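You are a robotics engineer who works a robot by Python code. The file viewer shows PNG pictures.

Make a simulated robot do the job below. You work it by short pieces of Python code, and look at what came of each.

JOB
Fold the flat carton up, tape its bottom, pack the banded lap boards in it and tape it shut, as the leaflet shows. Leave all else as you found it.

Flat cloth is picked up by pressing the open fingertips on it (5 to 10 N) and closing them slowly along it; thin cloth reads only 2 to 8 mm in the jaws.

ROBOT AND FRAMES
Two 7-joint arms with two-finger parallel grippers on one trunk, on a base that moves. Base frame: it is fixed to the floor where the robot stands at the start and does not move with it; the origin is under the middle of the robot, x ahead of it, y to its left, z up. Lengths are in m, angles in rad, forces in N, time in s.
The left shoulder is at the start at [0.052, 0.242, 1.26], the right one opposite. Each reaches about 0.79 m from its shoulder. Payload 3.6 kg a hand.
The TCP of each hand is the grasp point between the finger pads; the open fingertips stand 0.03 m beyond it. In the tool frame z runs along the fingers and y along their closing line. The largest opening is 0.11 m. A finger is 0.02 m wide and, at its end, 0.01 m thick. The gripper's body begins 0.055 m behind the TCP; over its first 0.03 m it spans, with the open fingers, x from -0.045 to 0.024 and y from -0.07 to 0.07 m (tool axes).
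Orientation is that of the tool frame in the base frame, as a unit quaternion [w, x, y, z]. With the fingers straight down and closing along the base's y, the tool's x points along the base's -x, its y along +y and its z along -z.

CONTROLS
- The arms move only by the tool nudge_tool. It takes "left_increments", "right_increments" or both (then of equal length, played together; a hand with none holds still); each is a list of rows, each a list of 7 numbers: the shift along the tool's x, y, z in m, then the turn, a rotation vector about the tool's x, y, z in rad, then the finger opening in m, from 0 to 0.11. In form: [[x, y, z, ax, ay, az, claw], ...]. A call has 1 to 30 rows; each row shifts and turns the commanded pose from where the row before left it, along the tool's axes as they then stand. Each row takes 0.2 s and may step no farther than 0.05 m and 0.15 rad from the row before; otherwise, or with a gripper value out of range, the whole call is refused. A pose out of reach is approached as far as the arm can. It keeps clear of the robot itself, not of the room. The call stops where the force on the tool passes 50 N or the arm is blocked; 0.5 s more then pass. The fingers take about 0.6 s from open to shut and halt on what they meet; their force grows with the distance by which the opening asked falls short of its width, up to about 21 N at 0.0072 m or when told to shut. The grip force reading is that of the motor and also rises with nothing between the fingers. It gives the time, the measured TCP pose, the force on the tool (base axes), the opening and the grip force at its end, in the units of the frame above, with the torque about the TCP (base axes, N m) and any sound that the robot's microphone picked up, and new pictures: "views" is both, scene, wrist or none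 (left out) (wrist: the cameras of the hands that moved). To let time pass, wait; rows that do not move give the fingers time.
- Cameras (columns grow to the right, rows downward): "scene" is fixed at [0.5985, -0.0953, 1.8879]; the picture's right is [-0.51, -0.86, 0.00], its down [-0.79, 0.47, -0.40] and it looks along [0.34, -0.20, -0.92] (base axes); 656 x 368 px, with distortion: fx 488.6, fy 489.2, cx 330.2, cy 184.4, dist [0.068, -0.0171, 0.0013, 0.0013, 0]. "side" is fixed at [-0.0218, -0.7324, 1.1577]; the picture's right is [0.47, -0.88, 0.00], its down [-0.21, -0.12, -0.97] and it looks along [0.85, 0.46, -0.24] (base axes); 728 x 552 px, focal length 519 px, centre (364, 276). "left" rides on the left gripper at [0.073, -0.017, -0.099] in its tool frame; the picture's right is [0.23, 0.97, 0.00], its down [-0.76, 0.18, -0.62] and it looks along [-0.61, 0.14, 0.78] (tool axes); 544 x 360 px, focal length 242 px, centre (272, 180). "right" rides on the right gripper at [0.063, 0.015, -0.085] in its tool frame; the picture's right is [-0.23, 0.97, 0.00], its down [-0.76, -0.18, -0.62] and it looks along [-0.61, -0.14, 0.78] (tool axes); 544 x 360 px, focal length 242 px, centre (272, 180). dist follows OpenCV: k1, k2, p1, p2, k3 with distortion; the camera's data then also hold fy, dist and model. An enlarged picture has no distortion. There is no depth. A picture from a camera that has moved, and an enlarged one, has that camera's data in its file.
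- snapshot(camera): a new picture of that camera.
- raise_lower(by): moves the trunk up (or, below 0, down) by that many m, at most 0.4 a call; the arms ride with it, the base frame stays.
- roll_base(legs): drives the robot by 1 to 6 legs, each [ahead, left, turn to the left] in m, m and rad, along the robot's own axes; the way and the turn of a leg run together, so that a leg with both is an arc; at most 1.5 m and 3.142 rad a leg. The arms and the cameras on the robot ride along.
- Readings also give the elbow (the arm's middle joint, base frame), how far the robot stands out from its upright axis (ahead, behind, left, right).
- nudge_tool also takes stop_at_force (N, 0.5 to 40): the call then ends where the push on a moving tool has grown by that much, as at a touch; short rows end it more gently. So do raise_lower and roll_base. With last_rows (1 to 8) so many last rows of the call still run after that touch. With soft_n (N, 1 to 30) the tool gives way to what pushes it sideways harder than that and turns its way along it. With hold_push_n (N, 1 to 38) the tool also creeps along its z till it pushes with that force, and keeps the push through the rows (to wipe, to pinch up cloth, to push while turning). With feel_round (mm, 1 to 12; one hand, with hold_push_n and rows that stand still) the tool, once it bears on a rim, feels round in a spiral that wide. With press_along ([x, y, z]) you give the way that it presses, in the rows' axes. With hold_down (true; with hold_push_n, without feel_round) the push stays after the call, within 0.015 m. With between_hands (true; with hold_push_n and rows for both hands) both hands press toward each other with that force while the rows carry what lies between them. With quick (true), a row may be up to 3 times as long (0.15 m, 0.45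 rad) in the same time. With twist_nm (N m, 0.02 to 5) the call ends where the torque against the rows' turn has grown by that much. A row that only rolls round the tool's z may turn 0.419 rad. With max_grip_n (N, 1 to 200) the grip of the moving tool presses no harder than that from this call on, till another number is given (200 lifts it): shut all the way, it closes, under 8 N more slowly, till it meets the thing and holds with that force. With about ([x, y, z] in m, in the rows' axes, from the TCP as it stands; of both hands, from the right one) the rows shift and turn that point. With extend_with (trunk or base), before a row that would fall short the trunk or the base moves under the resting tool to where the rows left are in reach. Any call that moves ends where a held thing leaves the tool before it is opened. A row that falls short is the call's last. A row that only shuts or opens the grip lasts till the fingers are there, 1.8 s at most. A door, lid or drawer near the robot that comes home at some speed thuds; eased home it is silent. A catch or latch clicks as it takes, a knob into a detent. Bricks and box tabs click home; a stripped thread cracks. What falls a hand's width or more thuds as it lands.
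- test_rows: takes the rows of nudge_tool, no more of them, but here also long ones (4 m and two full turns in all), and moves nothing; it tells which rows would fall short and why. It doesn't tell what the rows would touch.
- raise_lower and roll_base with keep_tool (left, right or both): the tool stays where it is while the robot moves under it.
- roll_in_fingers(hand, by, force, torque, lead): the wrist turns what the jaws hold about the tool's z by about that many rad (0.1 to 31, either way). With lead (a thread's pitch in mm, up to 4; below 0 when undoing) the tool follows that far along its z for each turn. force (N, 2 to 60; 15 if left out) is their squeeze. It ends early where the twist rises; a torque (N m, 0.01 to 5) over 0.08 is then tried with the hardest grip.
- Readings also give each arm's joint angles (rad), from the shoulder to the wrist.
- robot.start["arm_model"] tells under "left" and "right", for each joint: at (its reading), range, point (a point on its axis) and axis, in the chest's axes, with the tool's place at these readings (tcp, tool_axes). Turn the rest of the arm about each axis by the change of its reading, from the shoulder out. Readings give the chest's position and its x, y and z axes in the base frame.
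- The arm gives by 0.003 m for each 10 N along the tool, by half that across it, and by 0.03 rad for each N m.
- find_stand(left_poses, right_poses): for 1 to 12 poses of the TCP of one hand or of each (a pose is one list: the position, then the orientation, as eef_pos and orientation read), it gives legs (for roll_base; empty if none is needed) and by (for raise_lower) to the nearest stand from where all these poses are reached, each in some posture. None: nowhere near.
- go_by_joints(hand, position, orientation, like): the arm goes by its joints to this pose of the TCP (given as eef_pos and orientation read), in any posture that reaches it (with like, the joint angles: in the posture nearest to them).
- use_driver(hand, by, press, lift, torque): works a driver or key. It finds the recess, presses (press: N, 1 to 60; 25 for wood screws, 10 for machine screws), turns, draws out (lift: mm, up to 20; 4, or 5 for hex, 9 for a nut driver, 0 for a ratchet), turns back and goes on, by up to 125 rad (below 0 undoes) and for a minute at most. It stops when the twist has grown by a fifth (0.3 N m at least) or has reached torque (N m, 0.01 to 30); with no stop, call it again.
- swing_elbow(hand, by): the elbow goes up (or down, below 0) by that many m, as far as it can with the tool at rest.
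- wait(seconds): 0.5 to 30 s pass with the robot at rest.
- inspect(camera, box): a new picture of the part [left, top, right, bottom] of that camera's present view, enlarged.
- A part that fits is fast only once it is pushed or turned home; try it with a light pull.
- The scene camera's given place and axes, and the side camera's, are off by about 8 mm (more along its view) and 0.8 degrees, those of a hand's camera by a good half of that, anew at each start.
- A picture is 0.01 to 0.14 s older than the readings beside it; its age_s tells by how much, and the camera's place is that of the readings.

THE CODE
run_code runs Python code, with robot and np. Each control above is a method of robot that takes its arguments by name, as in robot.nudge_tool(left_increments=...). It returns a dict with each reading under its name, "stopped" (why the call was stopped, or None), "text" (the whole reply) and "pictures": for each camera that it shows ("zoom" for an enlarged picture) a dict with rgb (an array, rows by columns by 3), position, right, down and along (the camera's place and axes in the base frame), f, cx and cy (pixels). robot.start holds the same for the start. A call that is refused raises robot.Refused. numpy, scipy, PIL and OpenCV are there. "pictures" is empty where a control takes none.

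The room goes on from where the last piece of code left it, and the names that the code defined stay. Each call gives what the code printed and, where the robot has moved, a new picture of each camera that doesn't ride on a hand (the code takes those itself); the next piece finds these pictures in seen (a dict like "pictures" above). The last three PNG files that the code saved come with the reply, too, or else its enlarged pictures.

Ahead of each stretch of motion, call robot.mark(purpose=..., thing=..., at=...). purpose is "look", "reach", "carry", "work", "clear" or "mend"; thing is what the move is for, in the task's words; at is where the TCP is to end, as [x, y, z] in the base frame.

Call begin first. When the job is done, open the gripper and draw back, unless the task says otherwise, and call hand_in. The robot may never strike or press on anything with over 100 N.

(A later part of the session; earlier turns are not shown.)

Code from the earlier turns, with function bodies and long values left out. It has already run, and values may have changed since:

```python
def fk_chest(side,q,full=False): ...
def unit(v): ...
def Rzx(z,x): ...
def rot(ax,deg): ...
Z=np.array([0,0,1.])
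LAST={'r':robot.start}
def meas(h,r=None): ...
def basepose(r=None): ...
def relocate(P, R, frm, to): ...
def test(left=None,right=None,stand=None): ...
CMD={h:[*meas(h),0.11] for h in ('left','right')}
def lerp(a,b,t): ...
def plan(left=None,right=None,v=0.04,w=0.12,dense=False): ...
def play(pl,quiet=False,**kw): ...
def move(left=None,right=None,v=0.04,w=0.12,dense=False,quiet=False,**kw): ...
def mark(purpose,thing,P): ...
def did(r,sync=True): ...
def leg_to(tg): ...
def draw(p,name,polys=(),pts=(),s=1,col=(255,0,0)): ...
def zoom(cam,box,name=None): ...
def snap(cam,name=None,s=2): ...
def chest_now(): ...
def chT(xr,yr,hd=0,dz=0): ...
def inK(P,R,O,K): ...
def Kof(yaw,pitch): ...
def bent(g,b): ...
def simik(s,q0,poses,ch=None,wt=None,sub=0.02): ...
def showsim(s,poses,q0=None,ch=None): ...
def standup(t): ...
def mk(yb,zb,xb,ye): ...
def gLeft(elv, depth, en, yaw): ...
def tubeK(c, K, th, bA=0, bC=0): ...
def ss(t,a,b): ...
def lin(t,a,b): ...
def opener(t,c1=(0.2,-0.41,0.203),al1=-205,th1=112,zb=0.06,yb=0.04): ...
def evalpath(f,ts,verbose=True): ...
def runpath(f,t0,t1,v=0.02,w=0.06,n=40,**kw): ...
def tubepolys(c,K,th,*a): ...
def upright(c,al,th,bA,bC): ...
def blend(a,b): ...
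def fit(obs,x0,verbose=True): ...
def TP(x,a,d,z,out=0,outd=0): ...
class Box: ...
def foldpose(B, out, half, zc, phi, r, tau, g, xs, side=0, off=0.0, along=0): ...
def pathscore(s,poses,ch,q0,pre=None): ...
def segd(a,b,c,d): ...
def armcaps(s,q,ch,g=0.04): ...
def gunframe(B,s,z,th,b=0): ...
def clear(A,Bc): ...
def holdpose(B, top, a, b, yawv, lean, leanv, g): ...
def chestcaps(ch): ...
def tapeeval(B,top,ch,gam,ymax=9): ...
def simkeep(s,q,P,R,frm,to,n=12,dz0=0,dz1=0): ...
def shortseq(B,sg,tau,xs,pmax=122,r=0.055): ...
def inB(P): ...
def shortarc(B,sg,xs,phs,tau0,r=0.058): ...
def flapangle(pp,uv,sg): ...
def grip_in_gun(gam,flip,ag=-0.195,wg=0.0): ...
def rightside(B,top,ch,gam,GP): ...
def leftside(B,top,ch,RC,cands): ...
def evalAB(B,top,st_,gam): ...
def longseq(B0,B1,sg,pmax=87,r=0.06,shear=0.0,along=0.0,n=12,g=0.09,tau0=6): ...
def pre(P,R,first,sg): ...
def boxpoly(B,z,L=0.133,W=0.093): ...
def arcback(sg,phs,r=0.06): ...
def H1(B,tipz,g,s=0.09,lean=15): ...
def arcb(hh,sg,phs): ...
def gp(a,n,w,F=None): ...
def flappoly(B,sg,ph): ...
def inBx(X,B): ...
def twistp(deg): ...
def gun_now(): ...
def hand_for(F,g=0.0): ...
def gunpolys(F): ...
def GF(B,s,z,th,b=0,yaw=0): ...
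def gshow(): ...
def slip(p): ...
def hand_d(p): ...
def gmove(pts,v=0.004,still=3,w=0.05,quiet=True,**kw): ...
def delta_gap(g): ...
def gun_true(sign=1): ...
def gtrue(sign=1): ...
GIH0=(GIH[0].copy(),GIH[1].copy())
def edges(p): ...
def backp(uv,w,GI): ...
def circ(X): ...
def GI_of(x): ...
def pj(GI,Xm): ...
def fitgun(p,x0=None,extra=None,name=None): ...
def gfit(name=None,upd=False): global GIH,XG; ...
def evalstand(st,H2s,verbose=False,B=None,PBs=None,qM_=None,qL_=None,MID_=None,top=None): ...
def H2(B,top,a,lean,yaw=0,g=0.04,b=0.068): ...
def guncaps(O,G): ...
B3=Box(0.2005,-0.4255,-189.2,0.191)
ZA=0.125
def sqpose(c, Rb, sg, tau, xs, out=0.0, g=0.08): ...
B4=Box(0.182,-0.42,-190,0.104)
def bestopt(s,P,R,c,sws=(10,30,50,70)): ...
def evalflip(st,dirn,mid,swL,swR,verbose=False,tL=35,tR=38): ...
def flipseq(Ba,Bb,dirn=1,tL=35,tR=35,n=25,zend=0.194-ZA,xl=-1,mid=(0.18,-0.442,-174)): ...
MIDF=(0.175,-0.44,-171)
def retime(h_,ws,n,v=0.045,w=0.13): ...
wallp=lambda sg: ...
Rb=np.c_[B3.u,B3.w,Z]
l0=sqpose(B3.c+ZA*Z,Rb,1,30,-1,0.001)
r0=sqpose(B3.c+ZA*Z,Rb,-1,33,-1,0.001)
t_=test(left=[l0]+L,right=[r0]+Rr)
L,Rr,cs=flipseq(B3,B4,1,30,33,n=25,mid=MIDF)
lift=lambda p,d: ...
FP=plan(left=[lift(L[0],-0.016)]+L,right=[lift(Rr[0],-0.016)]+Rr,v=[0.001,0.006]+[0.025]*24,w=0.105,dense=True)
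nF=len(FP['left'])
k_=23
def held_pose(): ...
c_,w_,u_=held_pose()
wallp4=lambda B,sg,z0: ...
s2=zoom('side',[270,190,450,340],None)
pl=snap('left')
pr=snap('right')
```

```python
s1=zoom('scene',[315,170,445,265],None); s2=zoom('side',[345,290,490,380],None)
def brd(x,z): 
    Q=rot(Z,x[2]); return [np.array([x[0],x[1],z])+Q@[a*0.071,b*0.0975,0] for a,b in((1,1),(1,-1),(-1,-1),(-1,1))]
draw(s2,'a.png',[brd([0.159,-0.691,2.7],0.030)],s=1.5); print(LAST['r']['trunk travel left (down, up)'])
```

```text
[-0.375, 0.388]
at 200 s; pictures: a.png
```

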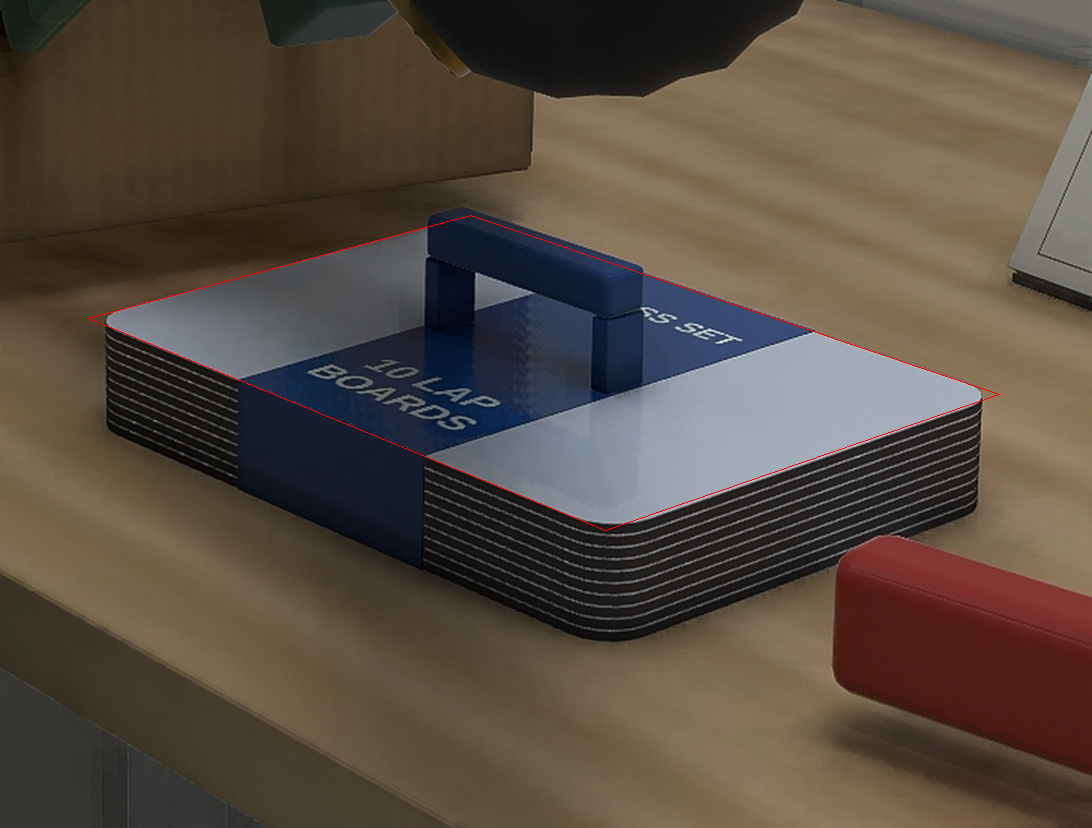

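```python
def holdshort(B,tipz,w=-0.038,lean=8,g=0.11):
    z=-Z*np.cos(np.radians(lean))+B.w*np.sin(np.radians(lean)); R=Rzx(z,-B.w)
    return (B.P(0,w,tipz)+0.01*abs(R[2,0])*Z-0.03*z,R,g)
GIH=(GIH0[0].copy(),GIH0[1].copy())
def keyposes(B):
    K={'left':[],'right':[]}
    for ph in (0,60,130):
        K['left'].append(foldpose(B,B.u,0.13,B.zs,ph,0.058,0,0.07,1)); K['right'].append(foldpose(B,-B.u,0.13,B.zs,ph,0.058,0,0.07,1))
    K['right'].append(holdshort(B,0.104)); K['left'].append(foldpose(B,B.w,0.09,B.zl,85,0.06,25,0.09,1))
    K['right'].append(foldpose(B,-B.w,0.09,B.zl,0,0.06,6,0.09,1)); K['left'].append(foldpose(B,B.w,0.09,B.zl,0,0.06,6,0.09,1))
    for s,z,th in ((-0.146,0.06,116),(0.0,0.118,89)):
        K['right'].append(hand_for(gunframe(B,s,z,th))); K['left'].append(H1(B,0.106,0.044))
    return K
def evalK(B,st):
    c=chT(*st); K=keyposes(B); out=[]; ms=[]
    for l,r_ in zip(K['left'],K['right']):
        a,oa=bestopt('left',l[0],l[1],c,(20,45,70)); b,ob=bestopt('right',r_[0],r_[1],c,(20,45,70))
        if oa is None or ob is None: return (-1,len(out),round(a,2),round(b,2))
        A=armcaps('left',oa[1],c,l[2]); C=armcaps('right',ob[1],c,r_[2])
        out.append((round(float(a),2),round(float(b),2),round(float(clear(A,C)[0]),3),round(float(min(clear(A[1:],chestcaps(c))[0],clear(C[1:],chestcaps(c))[0])),3)))
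    return (min(min(o[0],o[1],o[2]*8+0.1,o[3]*8+0.1) for o in out),out)
for cx in (0.182,0.165):
  Bt=Box(cx,-0.42,-190,0.104)
  for st in [tuple(basepose()),(-0.24,-0.53,15),(-0.24,-0.58,20),(-0.27,-0.58,22),(-0.26,-0.54,22)]:
    e=evalK(Bt,st); print(cx,np.round(st,2),e)
```

```text
0.182 [-0.25 -0.55  5.73] (-1, 0, np.float64(0.22), -1)
0.182 [-0.24 -0.53 15.  ] (0.16, [(0.34, 0.54, 0.133, 0.053), (0.59, 0.58, 0.02, 0.101), (0.72, 0.55, 0.009, 0.111), (0.8, 0.75, 0.051, 0.165), (0.83, 0.48, 0.126, 0.154), (0.41, 0.16, 0.21, 0.065), (0.41, 0.49, 0.046, 0.065)])
0.182 [-0.24 -0.58 20.  ] (0.18, [(0.36, 0.51, 0.134, 0.083), (0.63, 0.55, 0.02, 0.125), (0.75, 0.51, 0.01, 0.134), (0.76, 0.75, 0.051, 0.173), (0.79, 0.53, 0.12, 0.154), (0.43, 0.31, 0.235, 0.089), (0.43, 0.5, 0.05, 0.089)])
0.182 [-0.27 -0.58 22.  ] (-1, 5, np.float64(0.58), -1)
0.182 [-0.26 -0.54 22.  ] (0.18, [(0.5, 0.68, 0.134, 0.075), (0.59, 0.72, 0.02, 0.123), (0.57, 0.68, 0.01, 0.133), (0.58, 0.71, 0.051, 0.187), (0.61, 0.45, 0.121, 0.174), (0.57, 0.27, 0.21, 0.084), (0.57, 0.47, 0.049, 0.084)])
0.165 [-0.25 -0.55  5.73] (-1, 5, np.float64(0.25), -1)
0.165 [-0.24 -0.53 15.  ] (0.18, [(0.28, 0.57, 0.137, 0.039), (0.53, 0.6, 0.021, 0.086), (0.66, 0.57, 0.01, 0.095), (0.84, 0.69, 0.051, 0.149), (0.85, 0.43, 0.126, 0.138), (0.35, 0.39, 0.216, 0.052), (0.35, 0.44, 0.046, 0.052)])
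0.165 [-0.24 -0.58 20.  ] (0.188, [(0.3, 0.54, 0.136, 0.071), (0.56, 0.57, 0.021, 0.111), (0.69, 0.53, 0.011, 0.12), (0.81, 0.75, 0.051, 0.157), (0.84, 0.48, 0.12, 0.139), (0.37, 0.49, 0.242, 0.072), (0.37, 0.45, 0.053, 0.072)])
0.165 [-0.27 -0.58 22.  ] (0.18, [(0.44, 0.55, 0.134, 0.093), (0.71, 0.59, 0.02, 0.136), (0.69, 0.55, 0.01, 0.145), (0.67, 0.8, 0.051, 0.185), (0.7, 0.53, 0.119, 0.167), (0.51, 0.25, 0.23, 0.099), (0.51, 0.51, 0.051, 0.099)])
0.165 [-0.26 -0.54 22.  ] (0.188, [(0.44, 0.71, 0.136, 0.061), (0.62, 0.74, 0.021, 0.108), (0.61, 0.7, 0.011, 0.118), (0.63, 0.66, 0.051, 0.171), (0.66, 0.4, 0.122, 0.158), (0.51, 0.46, 0.217, 0.07), (0.51, 0.41, 0.048, 0.07)])
at 200 s; pictures: none, as the robot has not moved
```

```python
d1=np.array([-0.008,0,-0.009]); d2=np.array([-0.010,0,-0.014]); d3=np.array([-0.010,0,-0.0195])
mv=lambda p,d:(p[0]+d,p[1],p[2])
cl,cr=tuple(CMD['left']),tuple(CMD['right'])
mark('carry','carton down on its bottom',cl[0]+d3)
pl_=plan(left=[mv(cl,d) for d in (d1,d2,d3)],right=[mv(cr,d) for d in (d1,d2,d3)],v=[0.007,0.003,0.002])
for k_ in pl_: pl_[k_]+=[pl_[k_][-1]]*2
r=play(pl_,hold_push_n=8,between_hands=True); print(r['left_mean force'],r['right_mean force'])
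B5=Box(0.172,-0.42,-190,0.104)
s2=zoom('side',[270,190,450,340],None); draw(s2,'a.png',[wallp4(B5,-1,0.0)],s=1.5)
```

```text
t 202.4 stopped None
L P [ 0.1935 -0.2973  0.0849] dcmd [-0.1 -1.3 -0.1] [-0.1 -0.1  0.5] F [-0.4  8.6  3.4] T [-0.1   0.09 -0.28] gap 0.0809 0.6
   q [ 0.8   0.56 -0.87  0.91  2.53 -1.81  1.83] elb [-0.05 -0.13  0.28]
R P [ 0.1511 -0.5416  0.087 ] dcmd [-0.4  0.6 -0.5] [0.2 0.1 0.5] F [  0.1 -10.8   1.4] T [-0.04 -0.01 -0.23] gap 0.0806 1.4
   q [ 0.44  0.6  -0.94  1.78  1.42 -0.75  2.61] elb [-0.05 -0.92  0.23]
base [-0.253  -0.5456  5.7254] out [0.572, 0.318, 0.463, 0.475] chest [-0.222 -0.543  0.482] ["left joints allow a turn about the tool's z of: [5.411, -1.396]", "right joints allow a turn about the tool's z of: [0.349, -6.283]"]
[3.32, 7.58, 4.45] [-3.85, -8.49, 1.38]
at 202 s; pictures: scene, side, a.png
```

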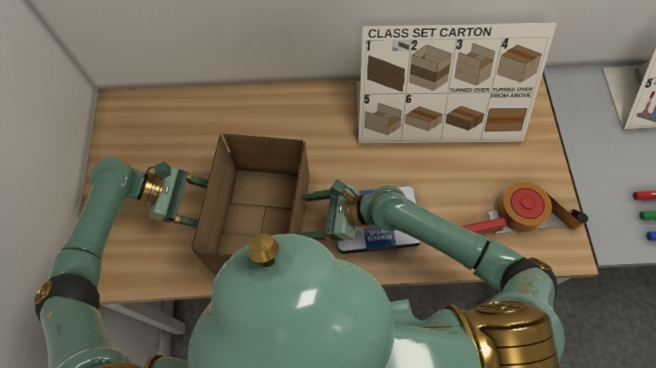

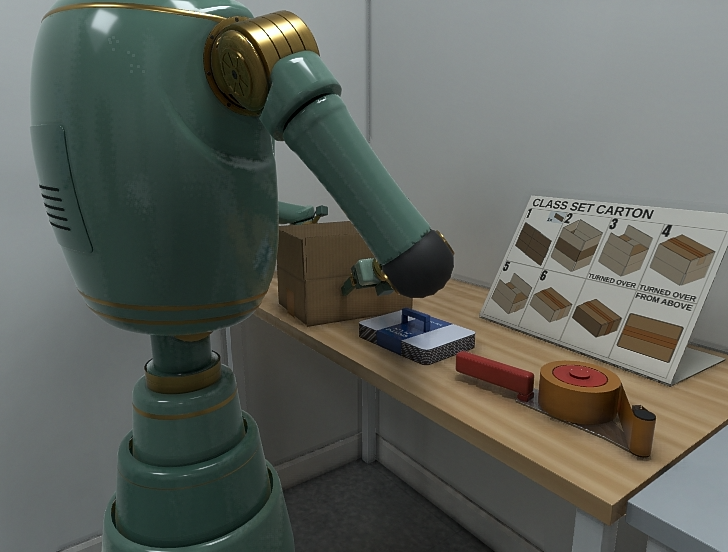

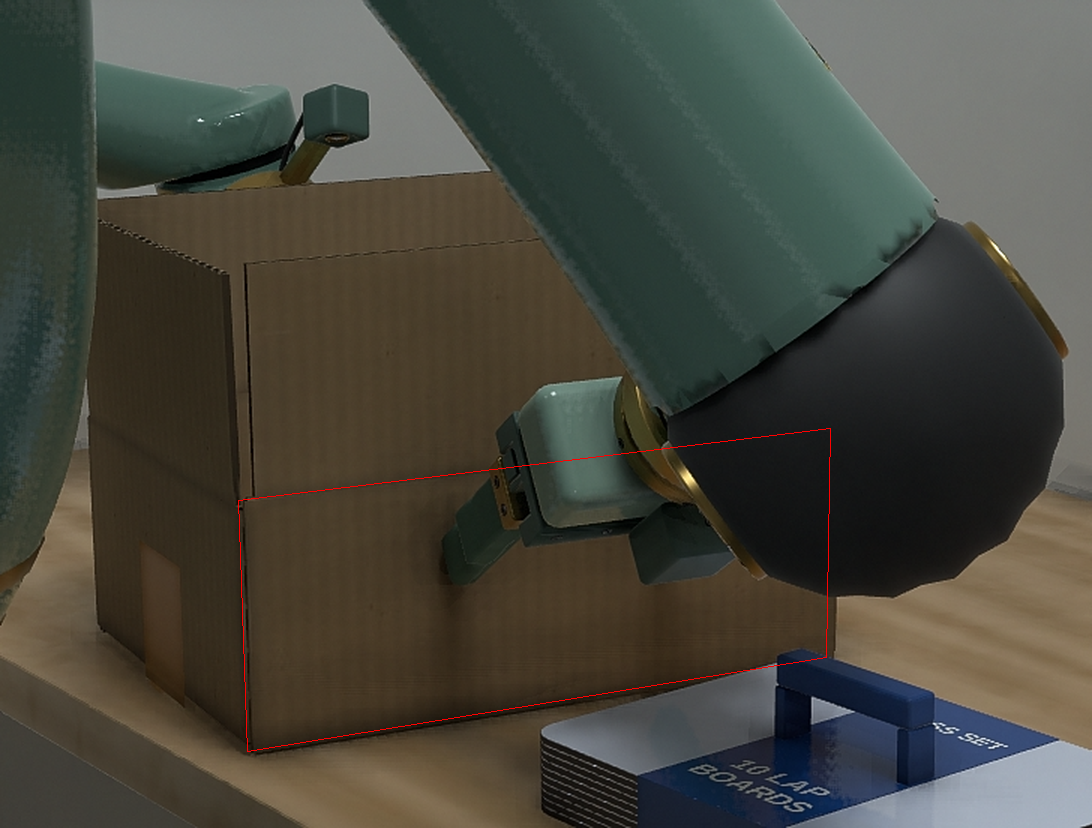

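```python
BB=B5; ST4=(-0.25,-0.56,21); c4=chT(*ST4)
cl,cr=tuple(CMD['left']),tuple(CMD['right'])
bx=np.array([0.1605,-0.691,0.0]); Qb=rot(Z,2.7)
Rgb=Rzx(-Z,Qb@[0,1,0]); grasp=(bx+0.0655*Z,Rgb,0.045); pre_b=(bx+0.135*Z,Rgb,0.045)
lwait=(B5.P(0.165,0.085,0.235),Rzx(-Z,B5.u),0.07)
l1=(cl[0]+0.018*B5.w+0.004*Z,cl[1],0.08); r1=(cr[0]-0.018*B5.w+0.004*Z,cr[1],0.08)
l2=(B5.P(0.04,0.155,0.16),lerp(cl,lwait,0.35)[1],0.08); l3=(B5.P(0.12,0.145,0.225),lerp(cl,lwait,0.75)[1],0.07)
r2=(r1[0]-0.05*B5.w+0.035*Z,lerp(cr,pre_b,0.35)[1],0.07); r3=(bx+[0,0.03,0.138],lerp(cr,pre_b,0.8)[1],0.05)
wl=[l1,l2,l3,lwait]; wr=[r1,r2,r3,pre_b]
oL=showsim('left',wl); oR=showsim('right',wr)
def handpts(p,s):
    P,R,g=p; c=[0.073,-0.017,-0.099] if s=='left' else [0.063,0.015,-0.085]
    return [(P+R@[sx*0.01,sy*(g/2+0.01),0.03],0) for sx in(-1,1) for sy in (-1,1)]+[(P+R@c,0.025)]+[(P+R@[x_,y_,z_],0) for x_ in(-0.045,0.024) for y_ in(-0.07,0.07) for z_ in (-0.055,-0.1)]
def boxclear(p,s,B,top=0.195): return min(np.linalg.norm(np.maximum(np.abs(inBx(X,B))-[0.133,0.093,top],0))-r_ for X,r_ in handpts(p,s))
PLN=plan(left=wl,right=wr,v=[0.01,0.035,0.035,0.035],w=0.13,dense=True)
print([round(boxclear(p,'left',B5),3) for p in PLN['left']]); print([round(boxclear(p,'right',B5),3) for p in PLN['right']])
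kL=simkeep('left',oL[-1][0],*lwait[:2],basepose(),ST4,3); kR=simkeep('right',oR[-1][0],*pre_b[:2],basepose(),ST4,3)
print(np.round(kL[-1][0],2),np.round(kL[-1][1],2),np.round(kR[-1][0],2),np.round(kR[-1][1],2))
Rpl=Rzx(-Z,-B5.u); place=(B5.P(0,0,0.0655+0.007),Rpl,0)
o=showsim('right',[grasp,(bx+0.2*Z,lerp(grasp,place,0.1)[1]),(np.array([0.16,-0.6,0.285]),lerp(grasp,place,0.55)[1]),(B5.P(0,0,0.28),Rpl),place],kR[-1][0],c4)
```

```text
l [ 0.83  0.56 -0.86  0.85  2.56 -1.85  1.82] m 0.30 elb [-0.04 -0.13  0.29] wr [ 0.23 -0.12  0.18] err 0.000
l [ 0.9   0.77 -0.91  1.37  2.44 -2.01  1.79] m 0.43 elb [-0.06 -0.08  0.33] wr [ 0.22 -0.15  0.3 ] err 0.000
l [ 0.92  1.01 -0.92  2.05  2.28 -2.14  1.76] m 0.46 elb [-0.1  -0.03  0.37] wr [ 0.12 -0.22  0.41] err 0.000
l [ 0.98  0.94 -1.06  2.46  2.11 -2.29  1.93] m 0.06 elb [-0.09 -0.05  0.36] wr [ 0.02 -0.31  0.43] err 0.000
r [ 0.43  0.65 -0.93  1.8   1.48 -0.75  2.56] m 0.44 elb [-0.06 -0.94  0.24] wr [ 0.12 -0.72  0.19] err 0.000
r [ 0.51  0.73 -0.86  2.02  1.42 -1.29  3.  ] m 0.00 elb [-0.04 -0.96  0.26] wr [ 0.12 -0.72  0.28] err 0.003
r [ 0.44  0.45 -0.53  1.98  1.61 -2.34  3.  ] m 0.00 elb [-0.04 -0.89  0.22] wr [ 0.16 -0.7   0.32] err 0.095
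r [ 2.03  0.36 -2.57  1.96  1.78 -0.69  3.  ] m 0.00 elb [ 0.12 -0.85  0.57] wr [ 0.16 -0.67  0.34] err 0.103
[np.float64(0.009), np.float64(0.017), np.float64(0.015), np.float64(0.014), np.float64(0.013), np.float64(0.012), np.float64(0.011), np.float64(0.008), np.float64(0.005), np.float64(0.003), np.float64(0.001), np.float64(0.007), np.float64(0.007), np.float64(0.008), np.float64(0.011), np.float64(0.024)]
[np.float64(0.009), np.float64(0.019), np.float64(0.029), np.float64(0.039), np.float64(0.049), np.float64(0.06), np.float64(0.07), np.float64(0.08), np.float64(0.081), np.float64(0.081), np.float64(0.082), np.float64(0.082), np.float64(0.083), np.float64(0.085), np.float64(0.087), np.float64(0.089)]
[ 1.08  0.64 -1.14  2.23  2.15 -2.41  1.8 ] [-0.13 -0.08  0.35] [ 1.6   1.06 -2.09  2.19  1.57 -1.33  3.  ] [ 0.14 -0.95  0.46]
r [ 0.02  0.09  0.03  2.04  1.16 -2.6   2.96] m 0.04 elb [-0.1  -0.79  0.17] wr [ 0.16 -0.69  0.26] err 0.000
r [ 0.58 -0.4   0.62  2.35  0.33 -2.86  2.32] m 0.00 elb [-0.   -0.61  0.23] wr [ 0.17 -0.75  0.42] err 0.219
r [ 0.83 -0.4   0.42  2.35 -0.27 -2.86  3.  ] m 0.00 elb [ 0.05 -0.59  0.28] wr [ 0.16 -0.71  0.52] err 0.402
r [ 1.22 -0.4   0.71  2.41 -1.1  -2.56  3.  ] m 0.00 elb [ 0.11 -0.57  0.37] wr [ 0.14 -0.78  0.57] err 0.625
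r [ 0.92 -0.4   0.84  2.29 -1.   -2.35  3.  ] m 0.00 elb [ 0.06 -0.59  0.3 ] wr [ 0.19 -0.79  0.47] err 0.753
at 202 s; pictures: none, as the robot has not moved
```

```python
ST4=(-0.245,-0.60,22); c4=chT(*ST4); b0=basepose(); print(evalK(B5,ST4))
Rgb=Rzx(-Z,Qb@[0,-1,0]); grasp=(bx+0.0655*Z,Rgb,0.045); pre_b=(bx+0.135*Z,Rgb,0.045)
zl_=unit(-Z-0.2*B5.w); lwait=(B5.P(0.125,0.15,0.245),Rzx(zl_,rot(Z,25)@B5.u),0.07)
lrel=(*relocate(lwait[0],lwait[1],ST4,b0),0.07); rrel=(*relocate(pre_b[0],pre_b[1],ST4,b0),0.045); print(inBx(lrel[0],B5),np.round(rrel[0],3))
l2=(B5.P(0.012,0.165,0.16),lerp(cl,lrel,0.3)[1],0.08); l3=(B5.P(0.025,0.15,0.22),lerp(cl,lrel,0.7)[1],0.07)
wl=[l1,l2,l3,lrel]
Rend=rrel[1]@rot([0,0,1],-165)
wr=[r1]
for t,P_ in ((0.3,r1[0]-0.05*B5.w+0.04*Z),(0.65,rrel[0]+[0.015,0.06,0.012]),(1.0,rrel[0])):
    wr.append((P_,lerp(cr,(cr[0],Rend,0),t)[1]@rot([0,0,1],165*t),0.08 if t<1 else 0.045))
oL=showsim('left',wl); oR=showsim('right',wr)
PLN=plan(left=wl,right=wr,v=[0.01,0.035,0.035,0.035],w=0.145,dense=True)
print([float(round(boxclear(p,'left',B5),3)) for p in PLN['left']]); print([float(round(boxclear(p,'right',B5),3)) for p in PLN['right']])
print([float(round(min(X[2]-r_ for X,r_ in handpts(p,'right')),3)) for p in PLN['right']])
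ch=chest_now()
for s,o_ in (('left',oL),('right',oR)):
    pp=fk_chest(s,o_[-1][0],True)[2]; print(s,'after turn elbow',np.round(c4[0]+c4[1]@pp[3],2),'wrist',np.round(c4[0]+c4[1]@pp[5],2))
o=showsim('right',[grasp,(bx+0.2*Z,lerp(grasp,place,0.1)[1]),(np.array([0.16,-0.6,0.285]),lerp(grasp,place,0.55)[1]),(B5.P(0,0,0.28),Rpl),place],oR[-1][0],c4)
```

```text
(0.188, [(0.36, 0.51, 0.134, 0.093), (0.63, 0.54, 0.02, 0.133), (0.76, 0.5, 0.011, 0.141), (0.75, 0.74, 0.051, 0.172), (0.79, 0.53, 0.118, 0.152), (0.44, 0.4, 0.247, 0.097), (0.44, 0.49, 0.051, 0.097)])
[0.0405 0.1149 0.245 ] [ 0.111 -0.747  0.135]
l [ 0.83  0.56 -0.86  0.85  2.56 -1.85  1.82] m 0.30 elb [-0.04 -0.13  0.29] wr [ 0.23 -0.12  0.18] err 0.000
l [ 0.94  0.7  -0.9   1.16  2.51 -2.03  1.79] m 0.35 elb [-0.05 -0.1   0.33] wr [ 0.24 -0.13  0.29] err 0.000
l [ 1.03  0.77 -0.92  1.56  2.37 -2.17  1.7 ] m 0.50 elb [-0.04 -0.08  0.35] wr [ 0.22 -0.19  0.39] err 0.000
l [ 1.05  0.77 -0.93  1.89  2.21 -2.25  1.65] m 0.62 elb [-0.04 -0.08  0.36] wr [ 0.17 -0.27  0.43] err 0.000
r [ 0.43  0.65 -0.93  1.8   1.48 -0.75  2.56] m 0.44 elb [-0.06 -0.94  0.24] wr [ 0.12 -0.72  0.19] err 0.000
r [ 0.69 -0.4   0.98  2.28  0.74 -2.86  3.  ] m 0.00 elb [-0.01 -0.66  0.24] wr [ 0.08 -0.9   0.38] err 0.491
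r [ 2.08 -0.4   2.57  2.25 -0.79 -1.12  2.53] m 0.00 elb [ 0.09 -0.65  0.58] wr [ 0.1  -0.83  0.35] err 0.186
r [ 2.36 -0.2   2.57  2.37 -0.99 -0.18  3.  ] m 0.00 elb [ 0.07 -0.71  0.66] wr [ 0.08 -0.86  0.42] err 0.374
[0.009, 0.017, 0.018, 0.02, 0.021, 0.022, 0.023, 0.025, 0.025, 0.022, 0.018, 0.015, 0.012, 0.01, 0.008, 0.011, 0.014, 0.012, 0.013, 0.015, 0.018, 0.02, 0.023, 0.025, 0.028]
[0.009, 0.018, 0.02, 0.023, 0.027, 0.03, 0.034, 0.038, 0.044, 0.052, 0.06, 0.07, 0.081, 0.09, 0.1, 0.111, 0.123, 0.126, 0.132, 0.139, 0.147, 0.158, 0.17, 0.184, 0.19]
[0.064, 0.066, 0.066, 0.067, 0.068, 0.069, 0.072, 0.075, 0.078, 0.08, 0.082, 0.084, 0.088, 0.091, 0.095, 0.098, 0.102, 0.103, 0.103, 0.104, 0.105, 0.105, 0.105, 0.105, 0.105]
left after turn elbow [-0.17 -0.09  0.36] wrist [ 0.08 -0.21  0.43]
right after turn elbow [ 0.11 -0.67  0.66] wrist [ 0.17 -0.81  0.42]
r [ 2.07 -0.32  2.57  2.18 -0.84 -0.34  3.  ] m 0.00 elb [ 0.13 -0.62  0.58] wr [ 0.2  -0.78  0.35] err 0.330
r [ 2.61 -0.08  2.57  2.5  -1.17  0.01  3.  ] m 0.00 elb [ 0.08 -0.72  0.72] wr [ 0.14 -0.83  0.46] err 0.418
r [ 2.66 -0.4   2.57  2.33  1.05  0.88  0.08] m 0.00 elb [ 0.02 -0.64  0.72] wr [ 0.18 -0.77  0.52] err 0.337
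r [ 2.66 -0.4   2.57  2.15  1.05  0.97 -0.11] m 0.00 elb [ 0.02 -0.64  0.72] wr [ 0.22 -0.75  0.54] err 0.600
r [ 2.11 -0.4   2.57  2.02  1.55  0.48 -0.24] m 0.00 elb [ 0.11 -0.6   0.59] wr [ 0.24 -0.74  0.37] err 0.659
at 202 s; pictures: none, as the robot has not moved
```

```python
Rend=rrel[1]@rot([0,0,1],165); wr=[r1]
for t,P_ in ((0.3,r1[0]-0.05*B5.w+0.04*Z),(0.65,rrel[0]+[0.015,0.06,0.012]),(1.0,rrel[0])):
    wr.append((P_,lerp(cr,(cr[0],Rend,0),t)[1]@rot([0,0,1],-165*t),0.08 if t<1 else 0.045))
l2=(B5.P(0.012,0.168,0.168),lerp(cl,lrel,0.3)[1],0.08); l3=(B5.P(0.025,0.158,0.23),lerp(cl,lrel,0.7)[1],0.07); wl=[l1,l2,l3,lrel]
oL=showsim('left',wl); oR=showsim('right',wr)
PLN=plan(left=wl,right=wr,v=[0.01,0.035,0.035,0.035],w=0.145,dense=True); n=len(PLN['left'])
PLN['left']=[(p[0],p[1],0.08 if i<n//2 else 0.07) for i,p in enumerate(PLN['left'])]; PLN['right']=[(p[0],p[1],0.08 if i<n//2 else 0.045) for i,p in enumerate(PLN['right'])]
cL=min(boxclear(p,'left',B5) for p in PLN['left'][1:]); cR=min(boxclear(p,'right',B5) for p in PLN['right'][1:]); print(cL,cR,n)
print([float(round(min(X[2]-r_ for X,r_ in handpts(p,'right')),3)) for p in PLN['right']])
print([np.round(min((X for X,r_ in handpts(p,'right')),key=lambda X:X[2]),3) for p in PLN['right'][6:14]])
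o=showsim('right',[grasp,(bx+0.2*Z,lerp(grasp,place,0.1)[1]),(np.array([0.16,-0.6,0.285]),lerp(grasp,place,0.55)[1]),(B5.P(0,0,0.28),Rpl),place],oR[-1][0],c4)
t_=test(left=wl,right=wr)
```

```text
l [ 0.83  0.56 -0.86  0.85  2.56 -1.85  1.82] m 0.30 elb [-0.04 -0.13  0.29] wr [ 0.23 -0.12  0.18] err 0.000
l [ 0.95  0.71 -0.9   1.17  2.53 -2.05  1.81] m 0.33 elb [-0.05 -0.09  0.33] wr [ 0.24 -0.12  0.3 ] err 0.000
l [ 1.05  0.78 -0.91  1.55  2.4  -2.2   1.71] m 0.46 elb [-0.04 -0.08  0.36] wr [ 0.22 -0.19  0.4 ] err 0.000
l [ 1.05  0.76 -0.92  1.89  2.21 -2.26  1.65] m 0.61 elb [-0.04 -0.08  0.36] wr [ 0.17 -0.27  0.43] err 0.000
r [ 0.43  0.65 -0.93  1.8   1.48 -0.75  2.56] m 0.44 elb [-0.06 -0.94  0.24] wr [ 0.12 -0.72  0.19] err 0.000
r [ 0.63  0.82 -1.03  2.03  1.42 -1.09  2.14] m 0.48 elb [-0.03 -0.98  0.29] wr [ 0.12 -0.73  0.28] err 0.000
r [ 0.82  0.97 -1.14  2.15  1.56 -1.47  1.33] m 0.36 elb [-0.01 -1.01  0.34] wr [ 0.12 -0.75  0.33] err 0.000
r [ 0.91  0.99 -1.27  2.18  1.64 -1.84  0.49] m 0.33 elb [-0.01 -1.01  0.35] wr [ 0.11 -0.75  0.33] err 0.000
0.0175 0.017700000000000007 24
[0.064, 0.066, 0.066, 0.067, 0.068, 0.07, 0.073, 0.076, 0.079, 0.081, 0.083, 0.086, 0.098, 0.101, 0.104, 0.106, 0.107, 0.106, 0.106, 0.106, 0.106, 0.105, 0.105, 0.105]
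[array([ 0.107, -0.6  ,  0.073]), array([ 0.111, -0.614,  0.076]), array([ 0.115, -0.628,  0.079]), array([ 0.119, -0.643,  0.081]), array([ 0.123, -0.658,  0.083]), array([ 0.128, -0.671,  0.086]), array([ 0.136, -0.669,  0.098]), array([ 0.139, -0.68 ,  0.101])]
r [ 0.77  0.92 -1.29  2.03  1.41 -1.68  0.36] m 0.49 elb [ 0.11 -0.97  0.32] wr [ 0.16 -0.69  0.26] err 0.000
r [ 1.07  1.03 -1.24  2.28  1.88 -1.98  0.48] m 0.23 elb [ 0.14 -0.98  0.39] wr [ 0.16 -0.69  0.39] err 0.000
r [ 1.37  0.71 -1.26  2.16  2.25 -2.24  0.22] m 0.36 elb [ 0.19 -0.88  0.42] wr [ 0.16 -0.6   0.48] err 0.000
r [ 1.33  0.11 -1.18  1.52  2.13 -2.42 -0.37] m 0.45 elb [ 0.17 -0.7   0.39] wr [ 0.17 -0.42  0.47] err 0.000
r [ 0.88  0.02 -1.12  1.24  1.36 -1.98 -0.93] m 0.43 elb [ 0.1  -0.7   0.27] wr [ 0.17 -0.42  0.26] err 0.000
every row is in reach
at 202 s; pictures: scene, side
```

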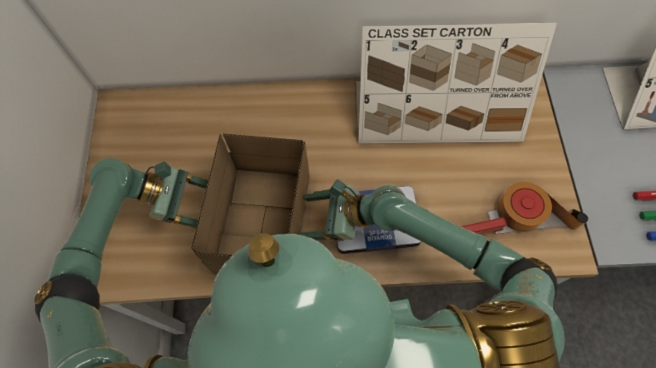

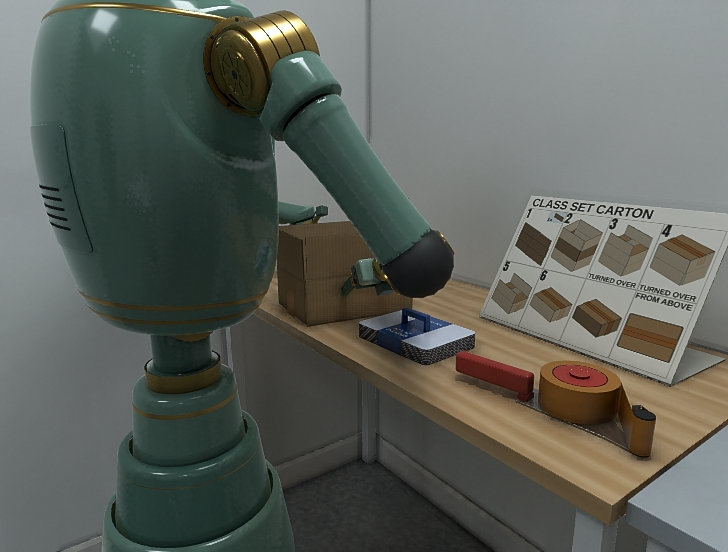

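```python
mark('reach','banded lap boards',pre_b[0])
r=play(PLN)
if not r['stopped']:
    r=robot.roll_base(legs=[leg_to(ST4)]); did(r)
pr=snap('right')
def barpoly(c,yaw,z,hw=0.006,hl=0.035): 
    Q=rot(Z,yaw); return [np.array([c[0],c[1],z])+Q@[a*hw,b*hl,0] for a,b in((1,1),(1,-1),(-1,-1),(-1,1))]
draw(pr,'a.png',[barpoly(bx,2.7,0.061),brd([0.159,-0.691,2.7],0.030)],s=2)
s2=zoom('side',[345,270,490,380],None); draw(s2,'b.png',[barpoly(bx,2.7,0.061)],s=1.5)
s3=zoom('scene',[165,100,345,290],None); draw(s3,'c.png',[boxpoly(B5,0.193,0.131,0.091),boxpoly(B5,0.104,0.131,0.091)],s=2)
```

```text
t 207.7 stopped None
L P [ 0.1532 -0.3017  0.2441] dcmd [-1.2  1.9  0.9] [-0.1 -0.2 -0.2] F [ 0.2 -0.4  1.2] T [-0.02 -0.01 -0.02] gap 0.0704 0.1
   q [ 1.06  0.76 -0.94  1.89  2.21 -2.24  1.66] elb [-0.04 -0.08  0.36]
R P [ 0.1092 -0.7438  0.1346] dcmd [ 1.5 -2.8  0.4] [-0.4  0.2 -0.2] F [ 0.9  0.2 -0.5] T [0.02 0.01 0.  ] gap 0.0448 0.1
   q [ 0.92  1.   -1.28  2.19  1.63 -1.82  0.49] elb [-0.   -1.01  0.36]
base [-0.253  -0.5456  5.7254] out [0.504, 0.318, 0.517, 0.556] chest [-0.22  -0.542  0.481] ["left joints allow a turn about the tool's z of: [5.061, -1.571]", "right joints allow a turn about the tool's z of: [2.443, -3.491]"]
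t 209.2 stopped None
L P [ 0.0782 -0.2525  0.2448] dcmd [0. 0. 0.] [0. 0. 0.] F [-0.7 -0.2 -0.5] T [-0.01 -0.03 -0.02] gap 0.0704 0.0
   q [ 1.06  0.76 -0.94  1.89  2.21 -2.24  1.66] elb [-0.17 -0.09  0.36]
R P [ 0.1587 -0.69    0.1348] dcmd [0. 0. 0.] [0. 0. 0.] F [-1.   0.3  0.3] T [-0.   -0.04  0.  ] gap 0.0448 0.1
   q [ 0.92  1.   -1.28  2.19  1.63 -1.82  0.5 ] elb [ 0.12 -0.98  0.36]
base [-0.2444 -0.6056 21.9974] out [0.504, 0.319, 0.517, 0.556] chest [-0.214 -0.588  0.483] []
at 209 s; pictures: scene, side, a.png, b.png, c.png
```

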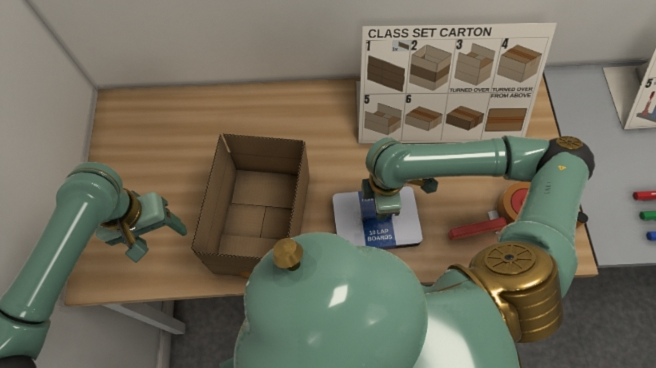

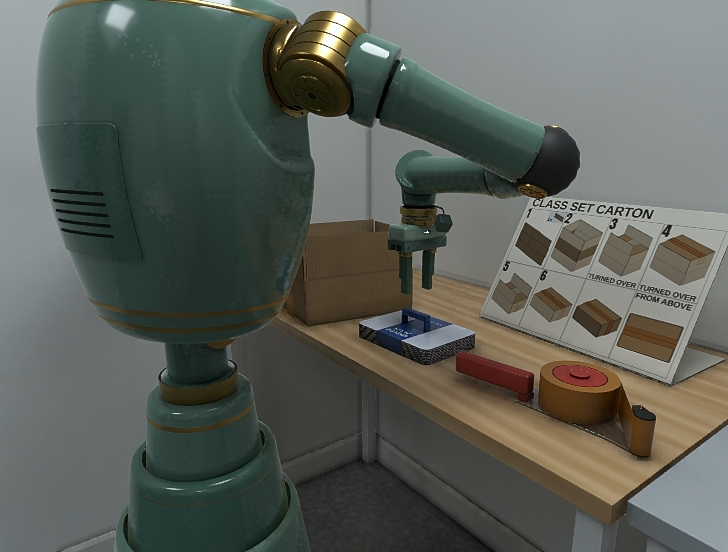

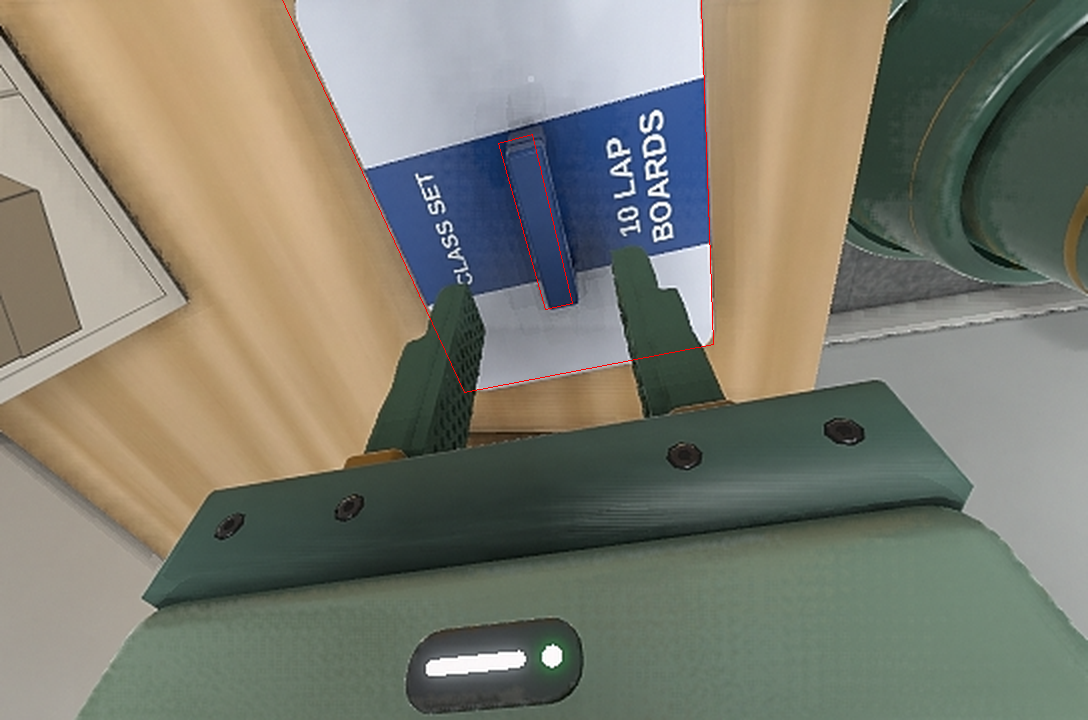

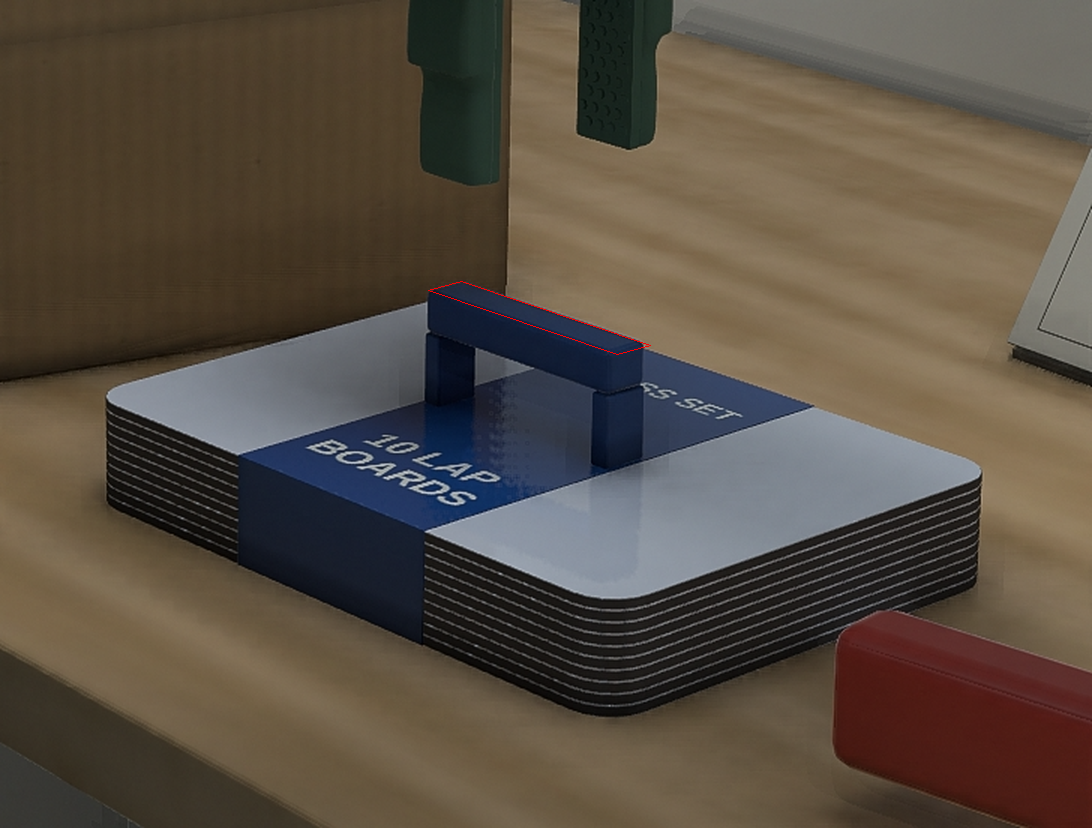

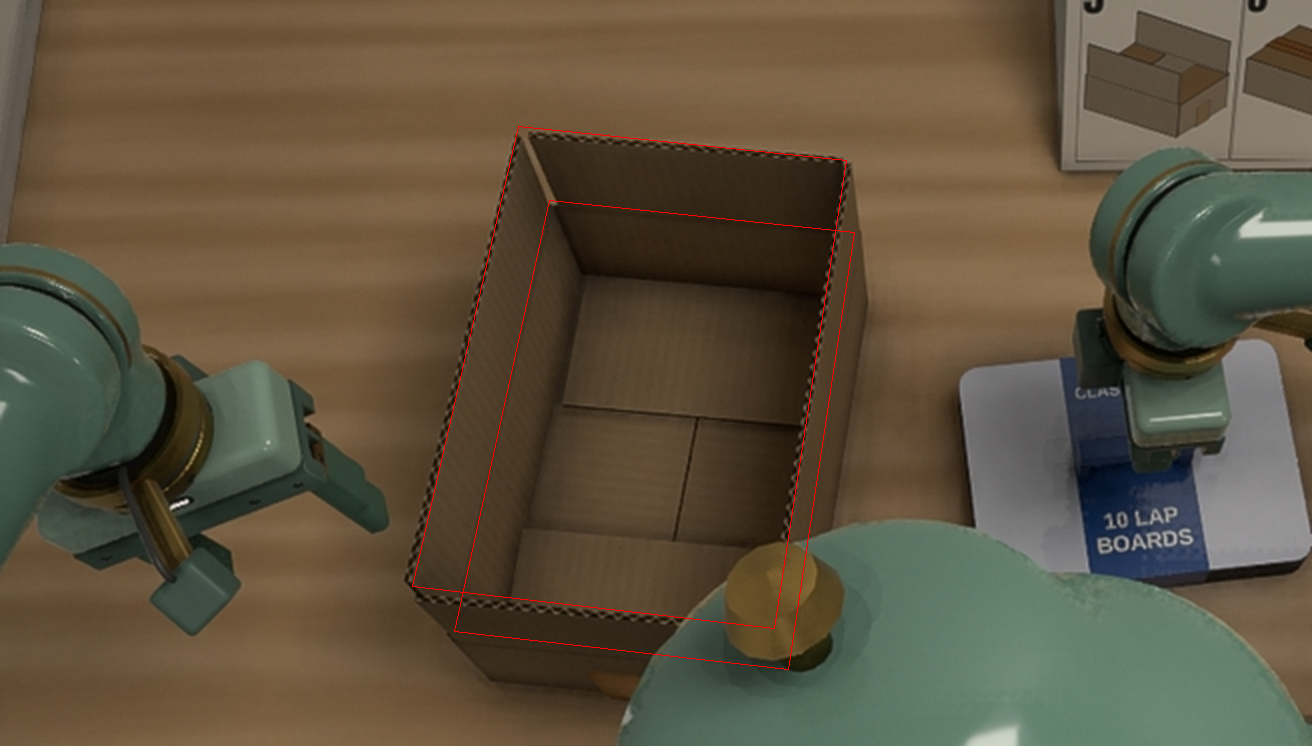

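```python
bx=np.array([0.159,-0.691,0.0]); grasp=(bx+0.0648*Z,Rgb,0.045)
mark('reach','banded lap boards',grasp[0])
pR=plan(right=[(bx+0.075*Z,Rgb,0.045),grasp],v=[0.02,0.006])['right']+[(grasp[0],Rgb,g_) for g_ in (0.02,0.0,0.0,0.0)]
r=play({'right':pR})
if 0.007<r['right_finger_gap']<0.02:
    BIH=inK(bx,Qb,*meas('right'))
    mark('carry','banded lap boards',grasp[0]+0.04*Z)
    r=move(right=[(grasp[0]+0.006*Z,None,None),(grasp[0]+0.04*Z,None,None)],v=[0.003,0.015])
def brd_now():
    P,R=meas('right'); O=P+R@BIH[0]; G=R@BIH[1]; return [[O+G@[a*0.071,b*0.0975,z] for a,b in((1,1),(1,-1),(-1,-1),(-1,1))] for z in (0,0.03)]
s2=zoom('side',[335,250,500,380],None); draw(s2,'b.png',brd_now(),s=1.5)
```

```text
t 211.8 stopped None
L P [ 0.0784 -0.2521  0.2446] dcmd [-0.1 -0.4  0.2] [0. 0. 0.] F [-0.1  0.3 -0.2] T [ 0.04 -0.03 -0.01] gap 0.0704 0.0
   q [ 1.06  0.76 -0.94  1.89  2.21 -2.24  1.66] elb [-0.17 -0.09  0.35]
R P [ 0.1597 -0.6918  0.0652] dcmd [-0.7  0.8 -0.4] [ 0.2  0.  -0.1] F [-1.9 -0.4  1.8] T [0.08 0.03 0.11] gap 0.0138 20.8
   q [ 0.79  0.93 -1.31  2.04  1.41 -1.67  0.37] elb [ 0.11 -0.97  0.32]
base [-0.2445 -0.6055 21.9401] out [0.504, 0.319, 0.517, 0.543] chest [-0.214 -0.588  0.481] ["right joints allow a turn about the tool's z of: [2.618, -3.316]"]
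t 213.3 stopped None
L P [ 0.0778 -0.2529  0.2437] dcmd [0.5 0.4 1.1] [0. 0. 0.] F [ 0.1 -1.1 -0.4] T [ 0.01 -0.02 -0.02] gap 0.0704 0.1
   q [ 1.06  0.76 -0.94  1.89  2.21 -2.24  1.66] elb [-0.17 -0.09  0.35]
R P [ 0.1595 -0.6919  0.1047] dcmd [-0.5  0.9  0.1] [0.2 0.1 0.1] F [-0.4 -0.5 -8.3] T [ 0.01 -0.02  0.  ] gap 0.0138 21.3
   q [ 0.86  0.97 -1.3   2.13  1.53 -1.77  0.45] elb [ 0.12 -0.98  0.34]
base [-0.2445 -0.6055 21.9401] out [0.504, 0.319, 0.517, 0.551] chest [-0.214 -0.587  0.481] ["right joints allow a turn about the tool's z of: [2.443, -3.316]"]
at 213 s; pictures: scene, side, b.png
```

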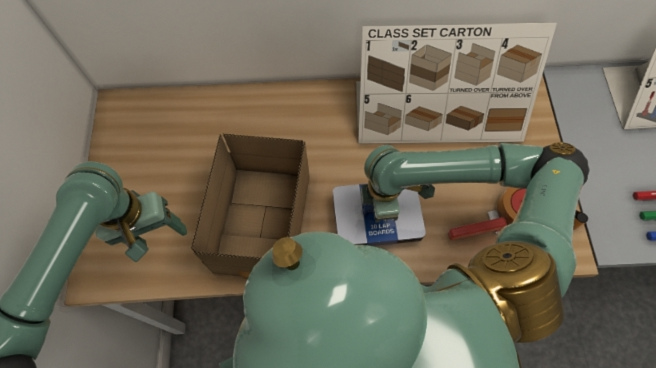

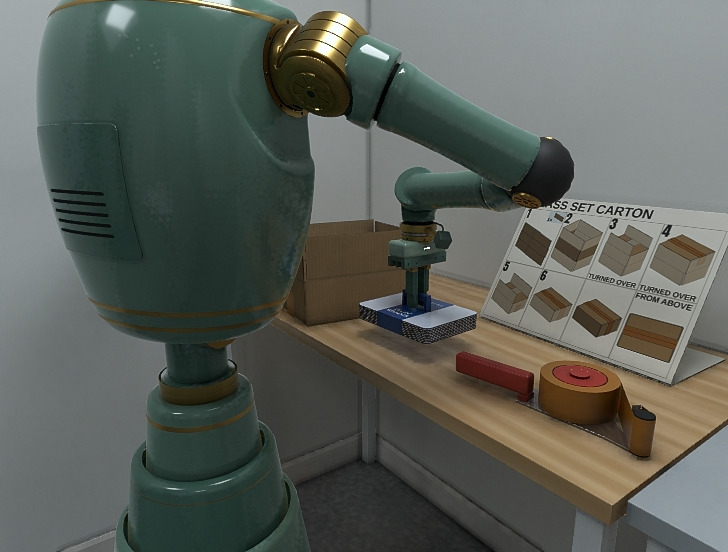

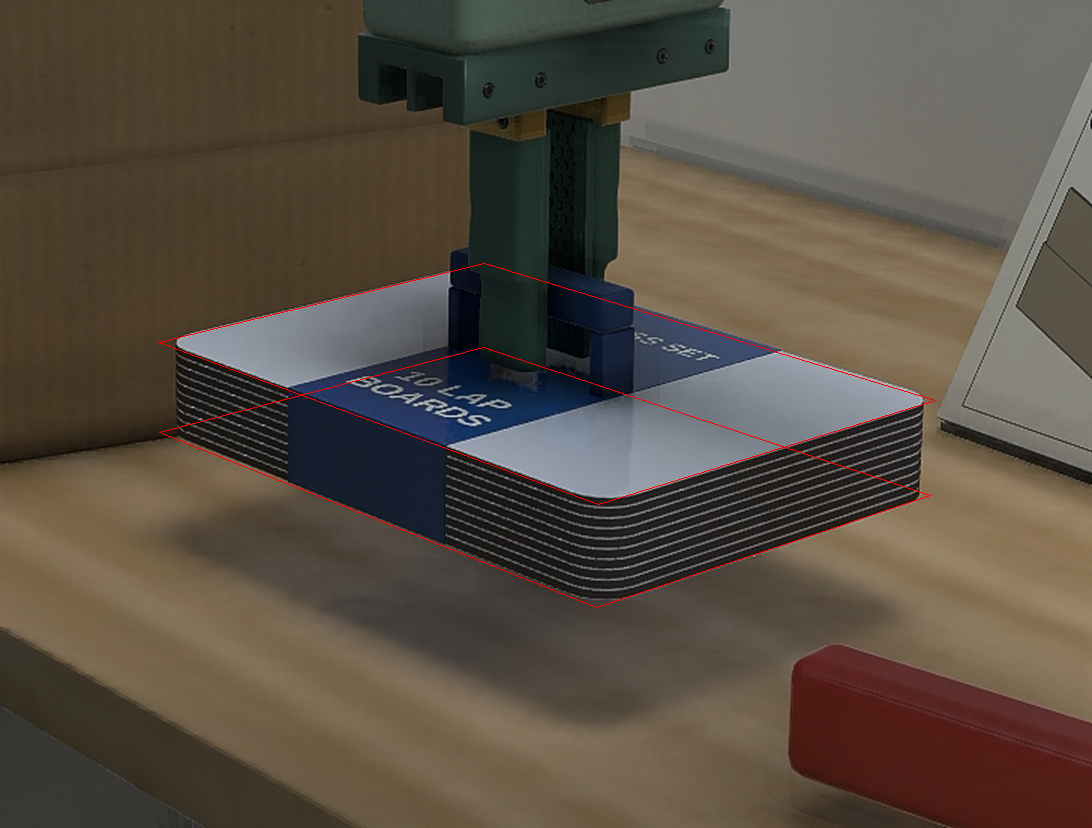

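```python
cr=tuple(CMD['right']); Gt=np.c_[B5.w,-B5.u*-1*-1,Z]
Gt=np.c_[np.cross(B5.u,Z),B5.u,Z]; Rt=Gt@BIH[1].T; 
def hb(O): return (O-Rt@BIH[0],Rt,0.0)
above=hb(B5.P(0.001,0,0.212)); print(np.round(Rt[:,0],2))
wr=[(np.array([0.159,-0.688,0.19]),lerp(cr,above,0.12)[1],0.0),(np.array([0.16,-0.665,0.262]),lerp(cr,above,0.35)[1],0.0),(np.array([0.163,-0.60,0.288]),lerp(cr,above,0.6)[1],0.0),(np.array([0.169,-0.48,0.288]),lerp(cr,above,0.95)[1],0.0),above]
pR=plan(right=wr,v=[0.03,0.035,0.035,0.035,0.022],w=0.11,dense=True)['right']
cs_=[]
for p in pR:
    O=p[0]+p[1]@BIH[0]; G=p[1]@BIH[1]; pts_=[O+G@[a*0.071,b*0.0975,0] for a in np.linspace(-1,1,5) for b in np.linspace(-1,1,5)]
    cs_.append(float(round(min(np.linalg.norm(np.maximum(np.abs(inBx(X,B5))-[0.133,0.093,0.195],0)) for X in pts_),3)))
print(cs_); o=showsim('right',wr); ch=chest_now(); LC=armcaps('left',np.array(LAST['r']['left_joint angles']),ch,0.07); print(clear(armcaps('right',o[-1][0],ch),LC))
if min(cs_)>0.015:
    mark('carry','banded lap boards into the carton',above[0])
    r=play({'right':pR})
    s3=zoom('scene',[165,100,345,290],None); draw(s3,'c.png',brd_now()+[boxpoly(B5,0.193,0.131,0.091)],s=2); s2=zoom('side',[270,150,450,340],None); draw(s2,'b.png',brd_now(),s=1.5)
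    pr=snap('right'); draw(pr,'a.png',brd_now(),s=2)
```

```text
[ 0.99 -0.17  0.  ]
[0.061, 0.058, 0.054, 0.044, 0.035, 0.025, 0.014, 0.021, 0.028, 0.028, 0.028, 0.028, 0.028, 0.025, 0.021, 0.017]
r [ 1.07  1.01 -1.27  2.27  1.84 -1.96  0.45] m 0.24 elb [ 0.14 -0.98  0.38] wr [ 0.16 -0.69  0.38] err 0.000
r [ 1.29  0.95 -1.25  2.29  2.15 -2.14  0.33] m 0.22 elb [ 0.16 -0.95  0.41] wr [ 0.16 -0.66  0.45] err 0.000
r [ 1.39  0.71 -1.26  2.15  2.27 -2.24  0.15] m 0.37 elb [ 0.19 -0.88  0.42] wr [ 0.16 -0.6   0.48] err 0.000
r [ 1.37  0.31 -1.23  1.77  2.23 -2.38 -0.24] m 0.48 elb [ 0.19 -0.76  0.4 ] wr [ 0.17 -0.48  0.48] err 0.000
r [ 1.34  0.11 -1.19  1.52  2.12 -2.4  -0.38] m 0.46 elb [ 0.17 -0.7   0.39] wr [ 0.17 -0.42  0.47] err 0.000
(np.float64(0.06731736922435896), 'body-body')
at 213 s; pictures: none, as the robot has not moved
```

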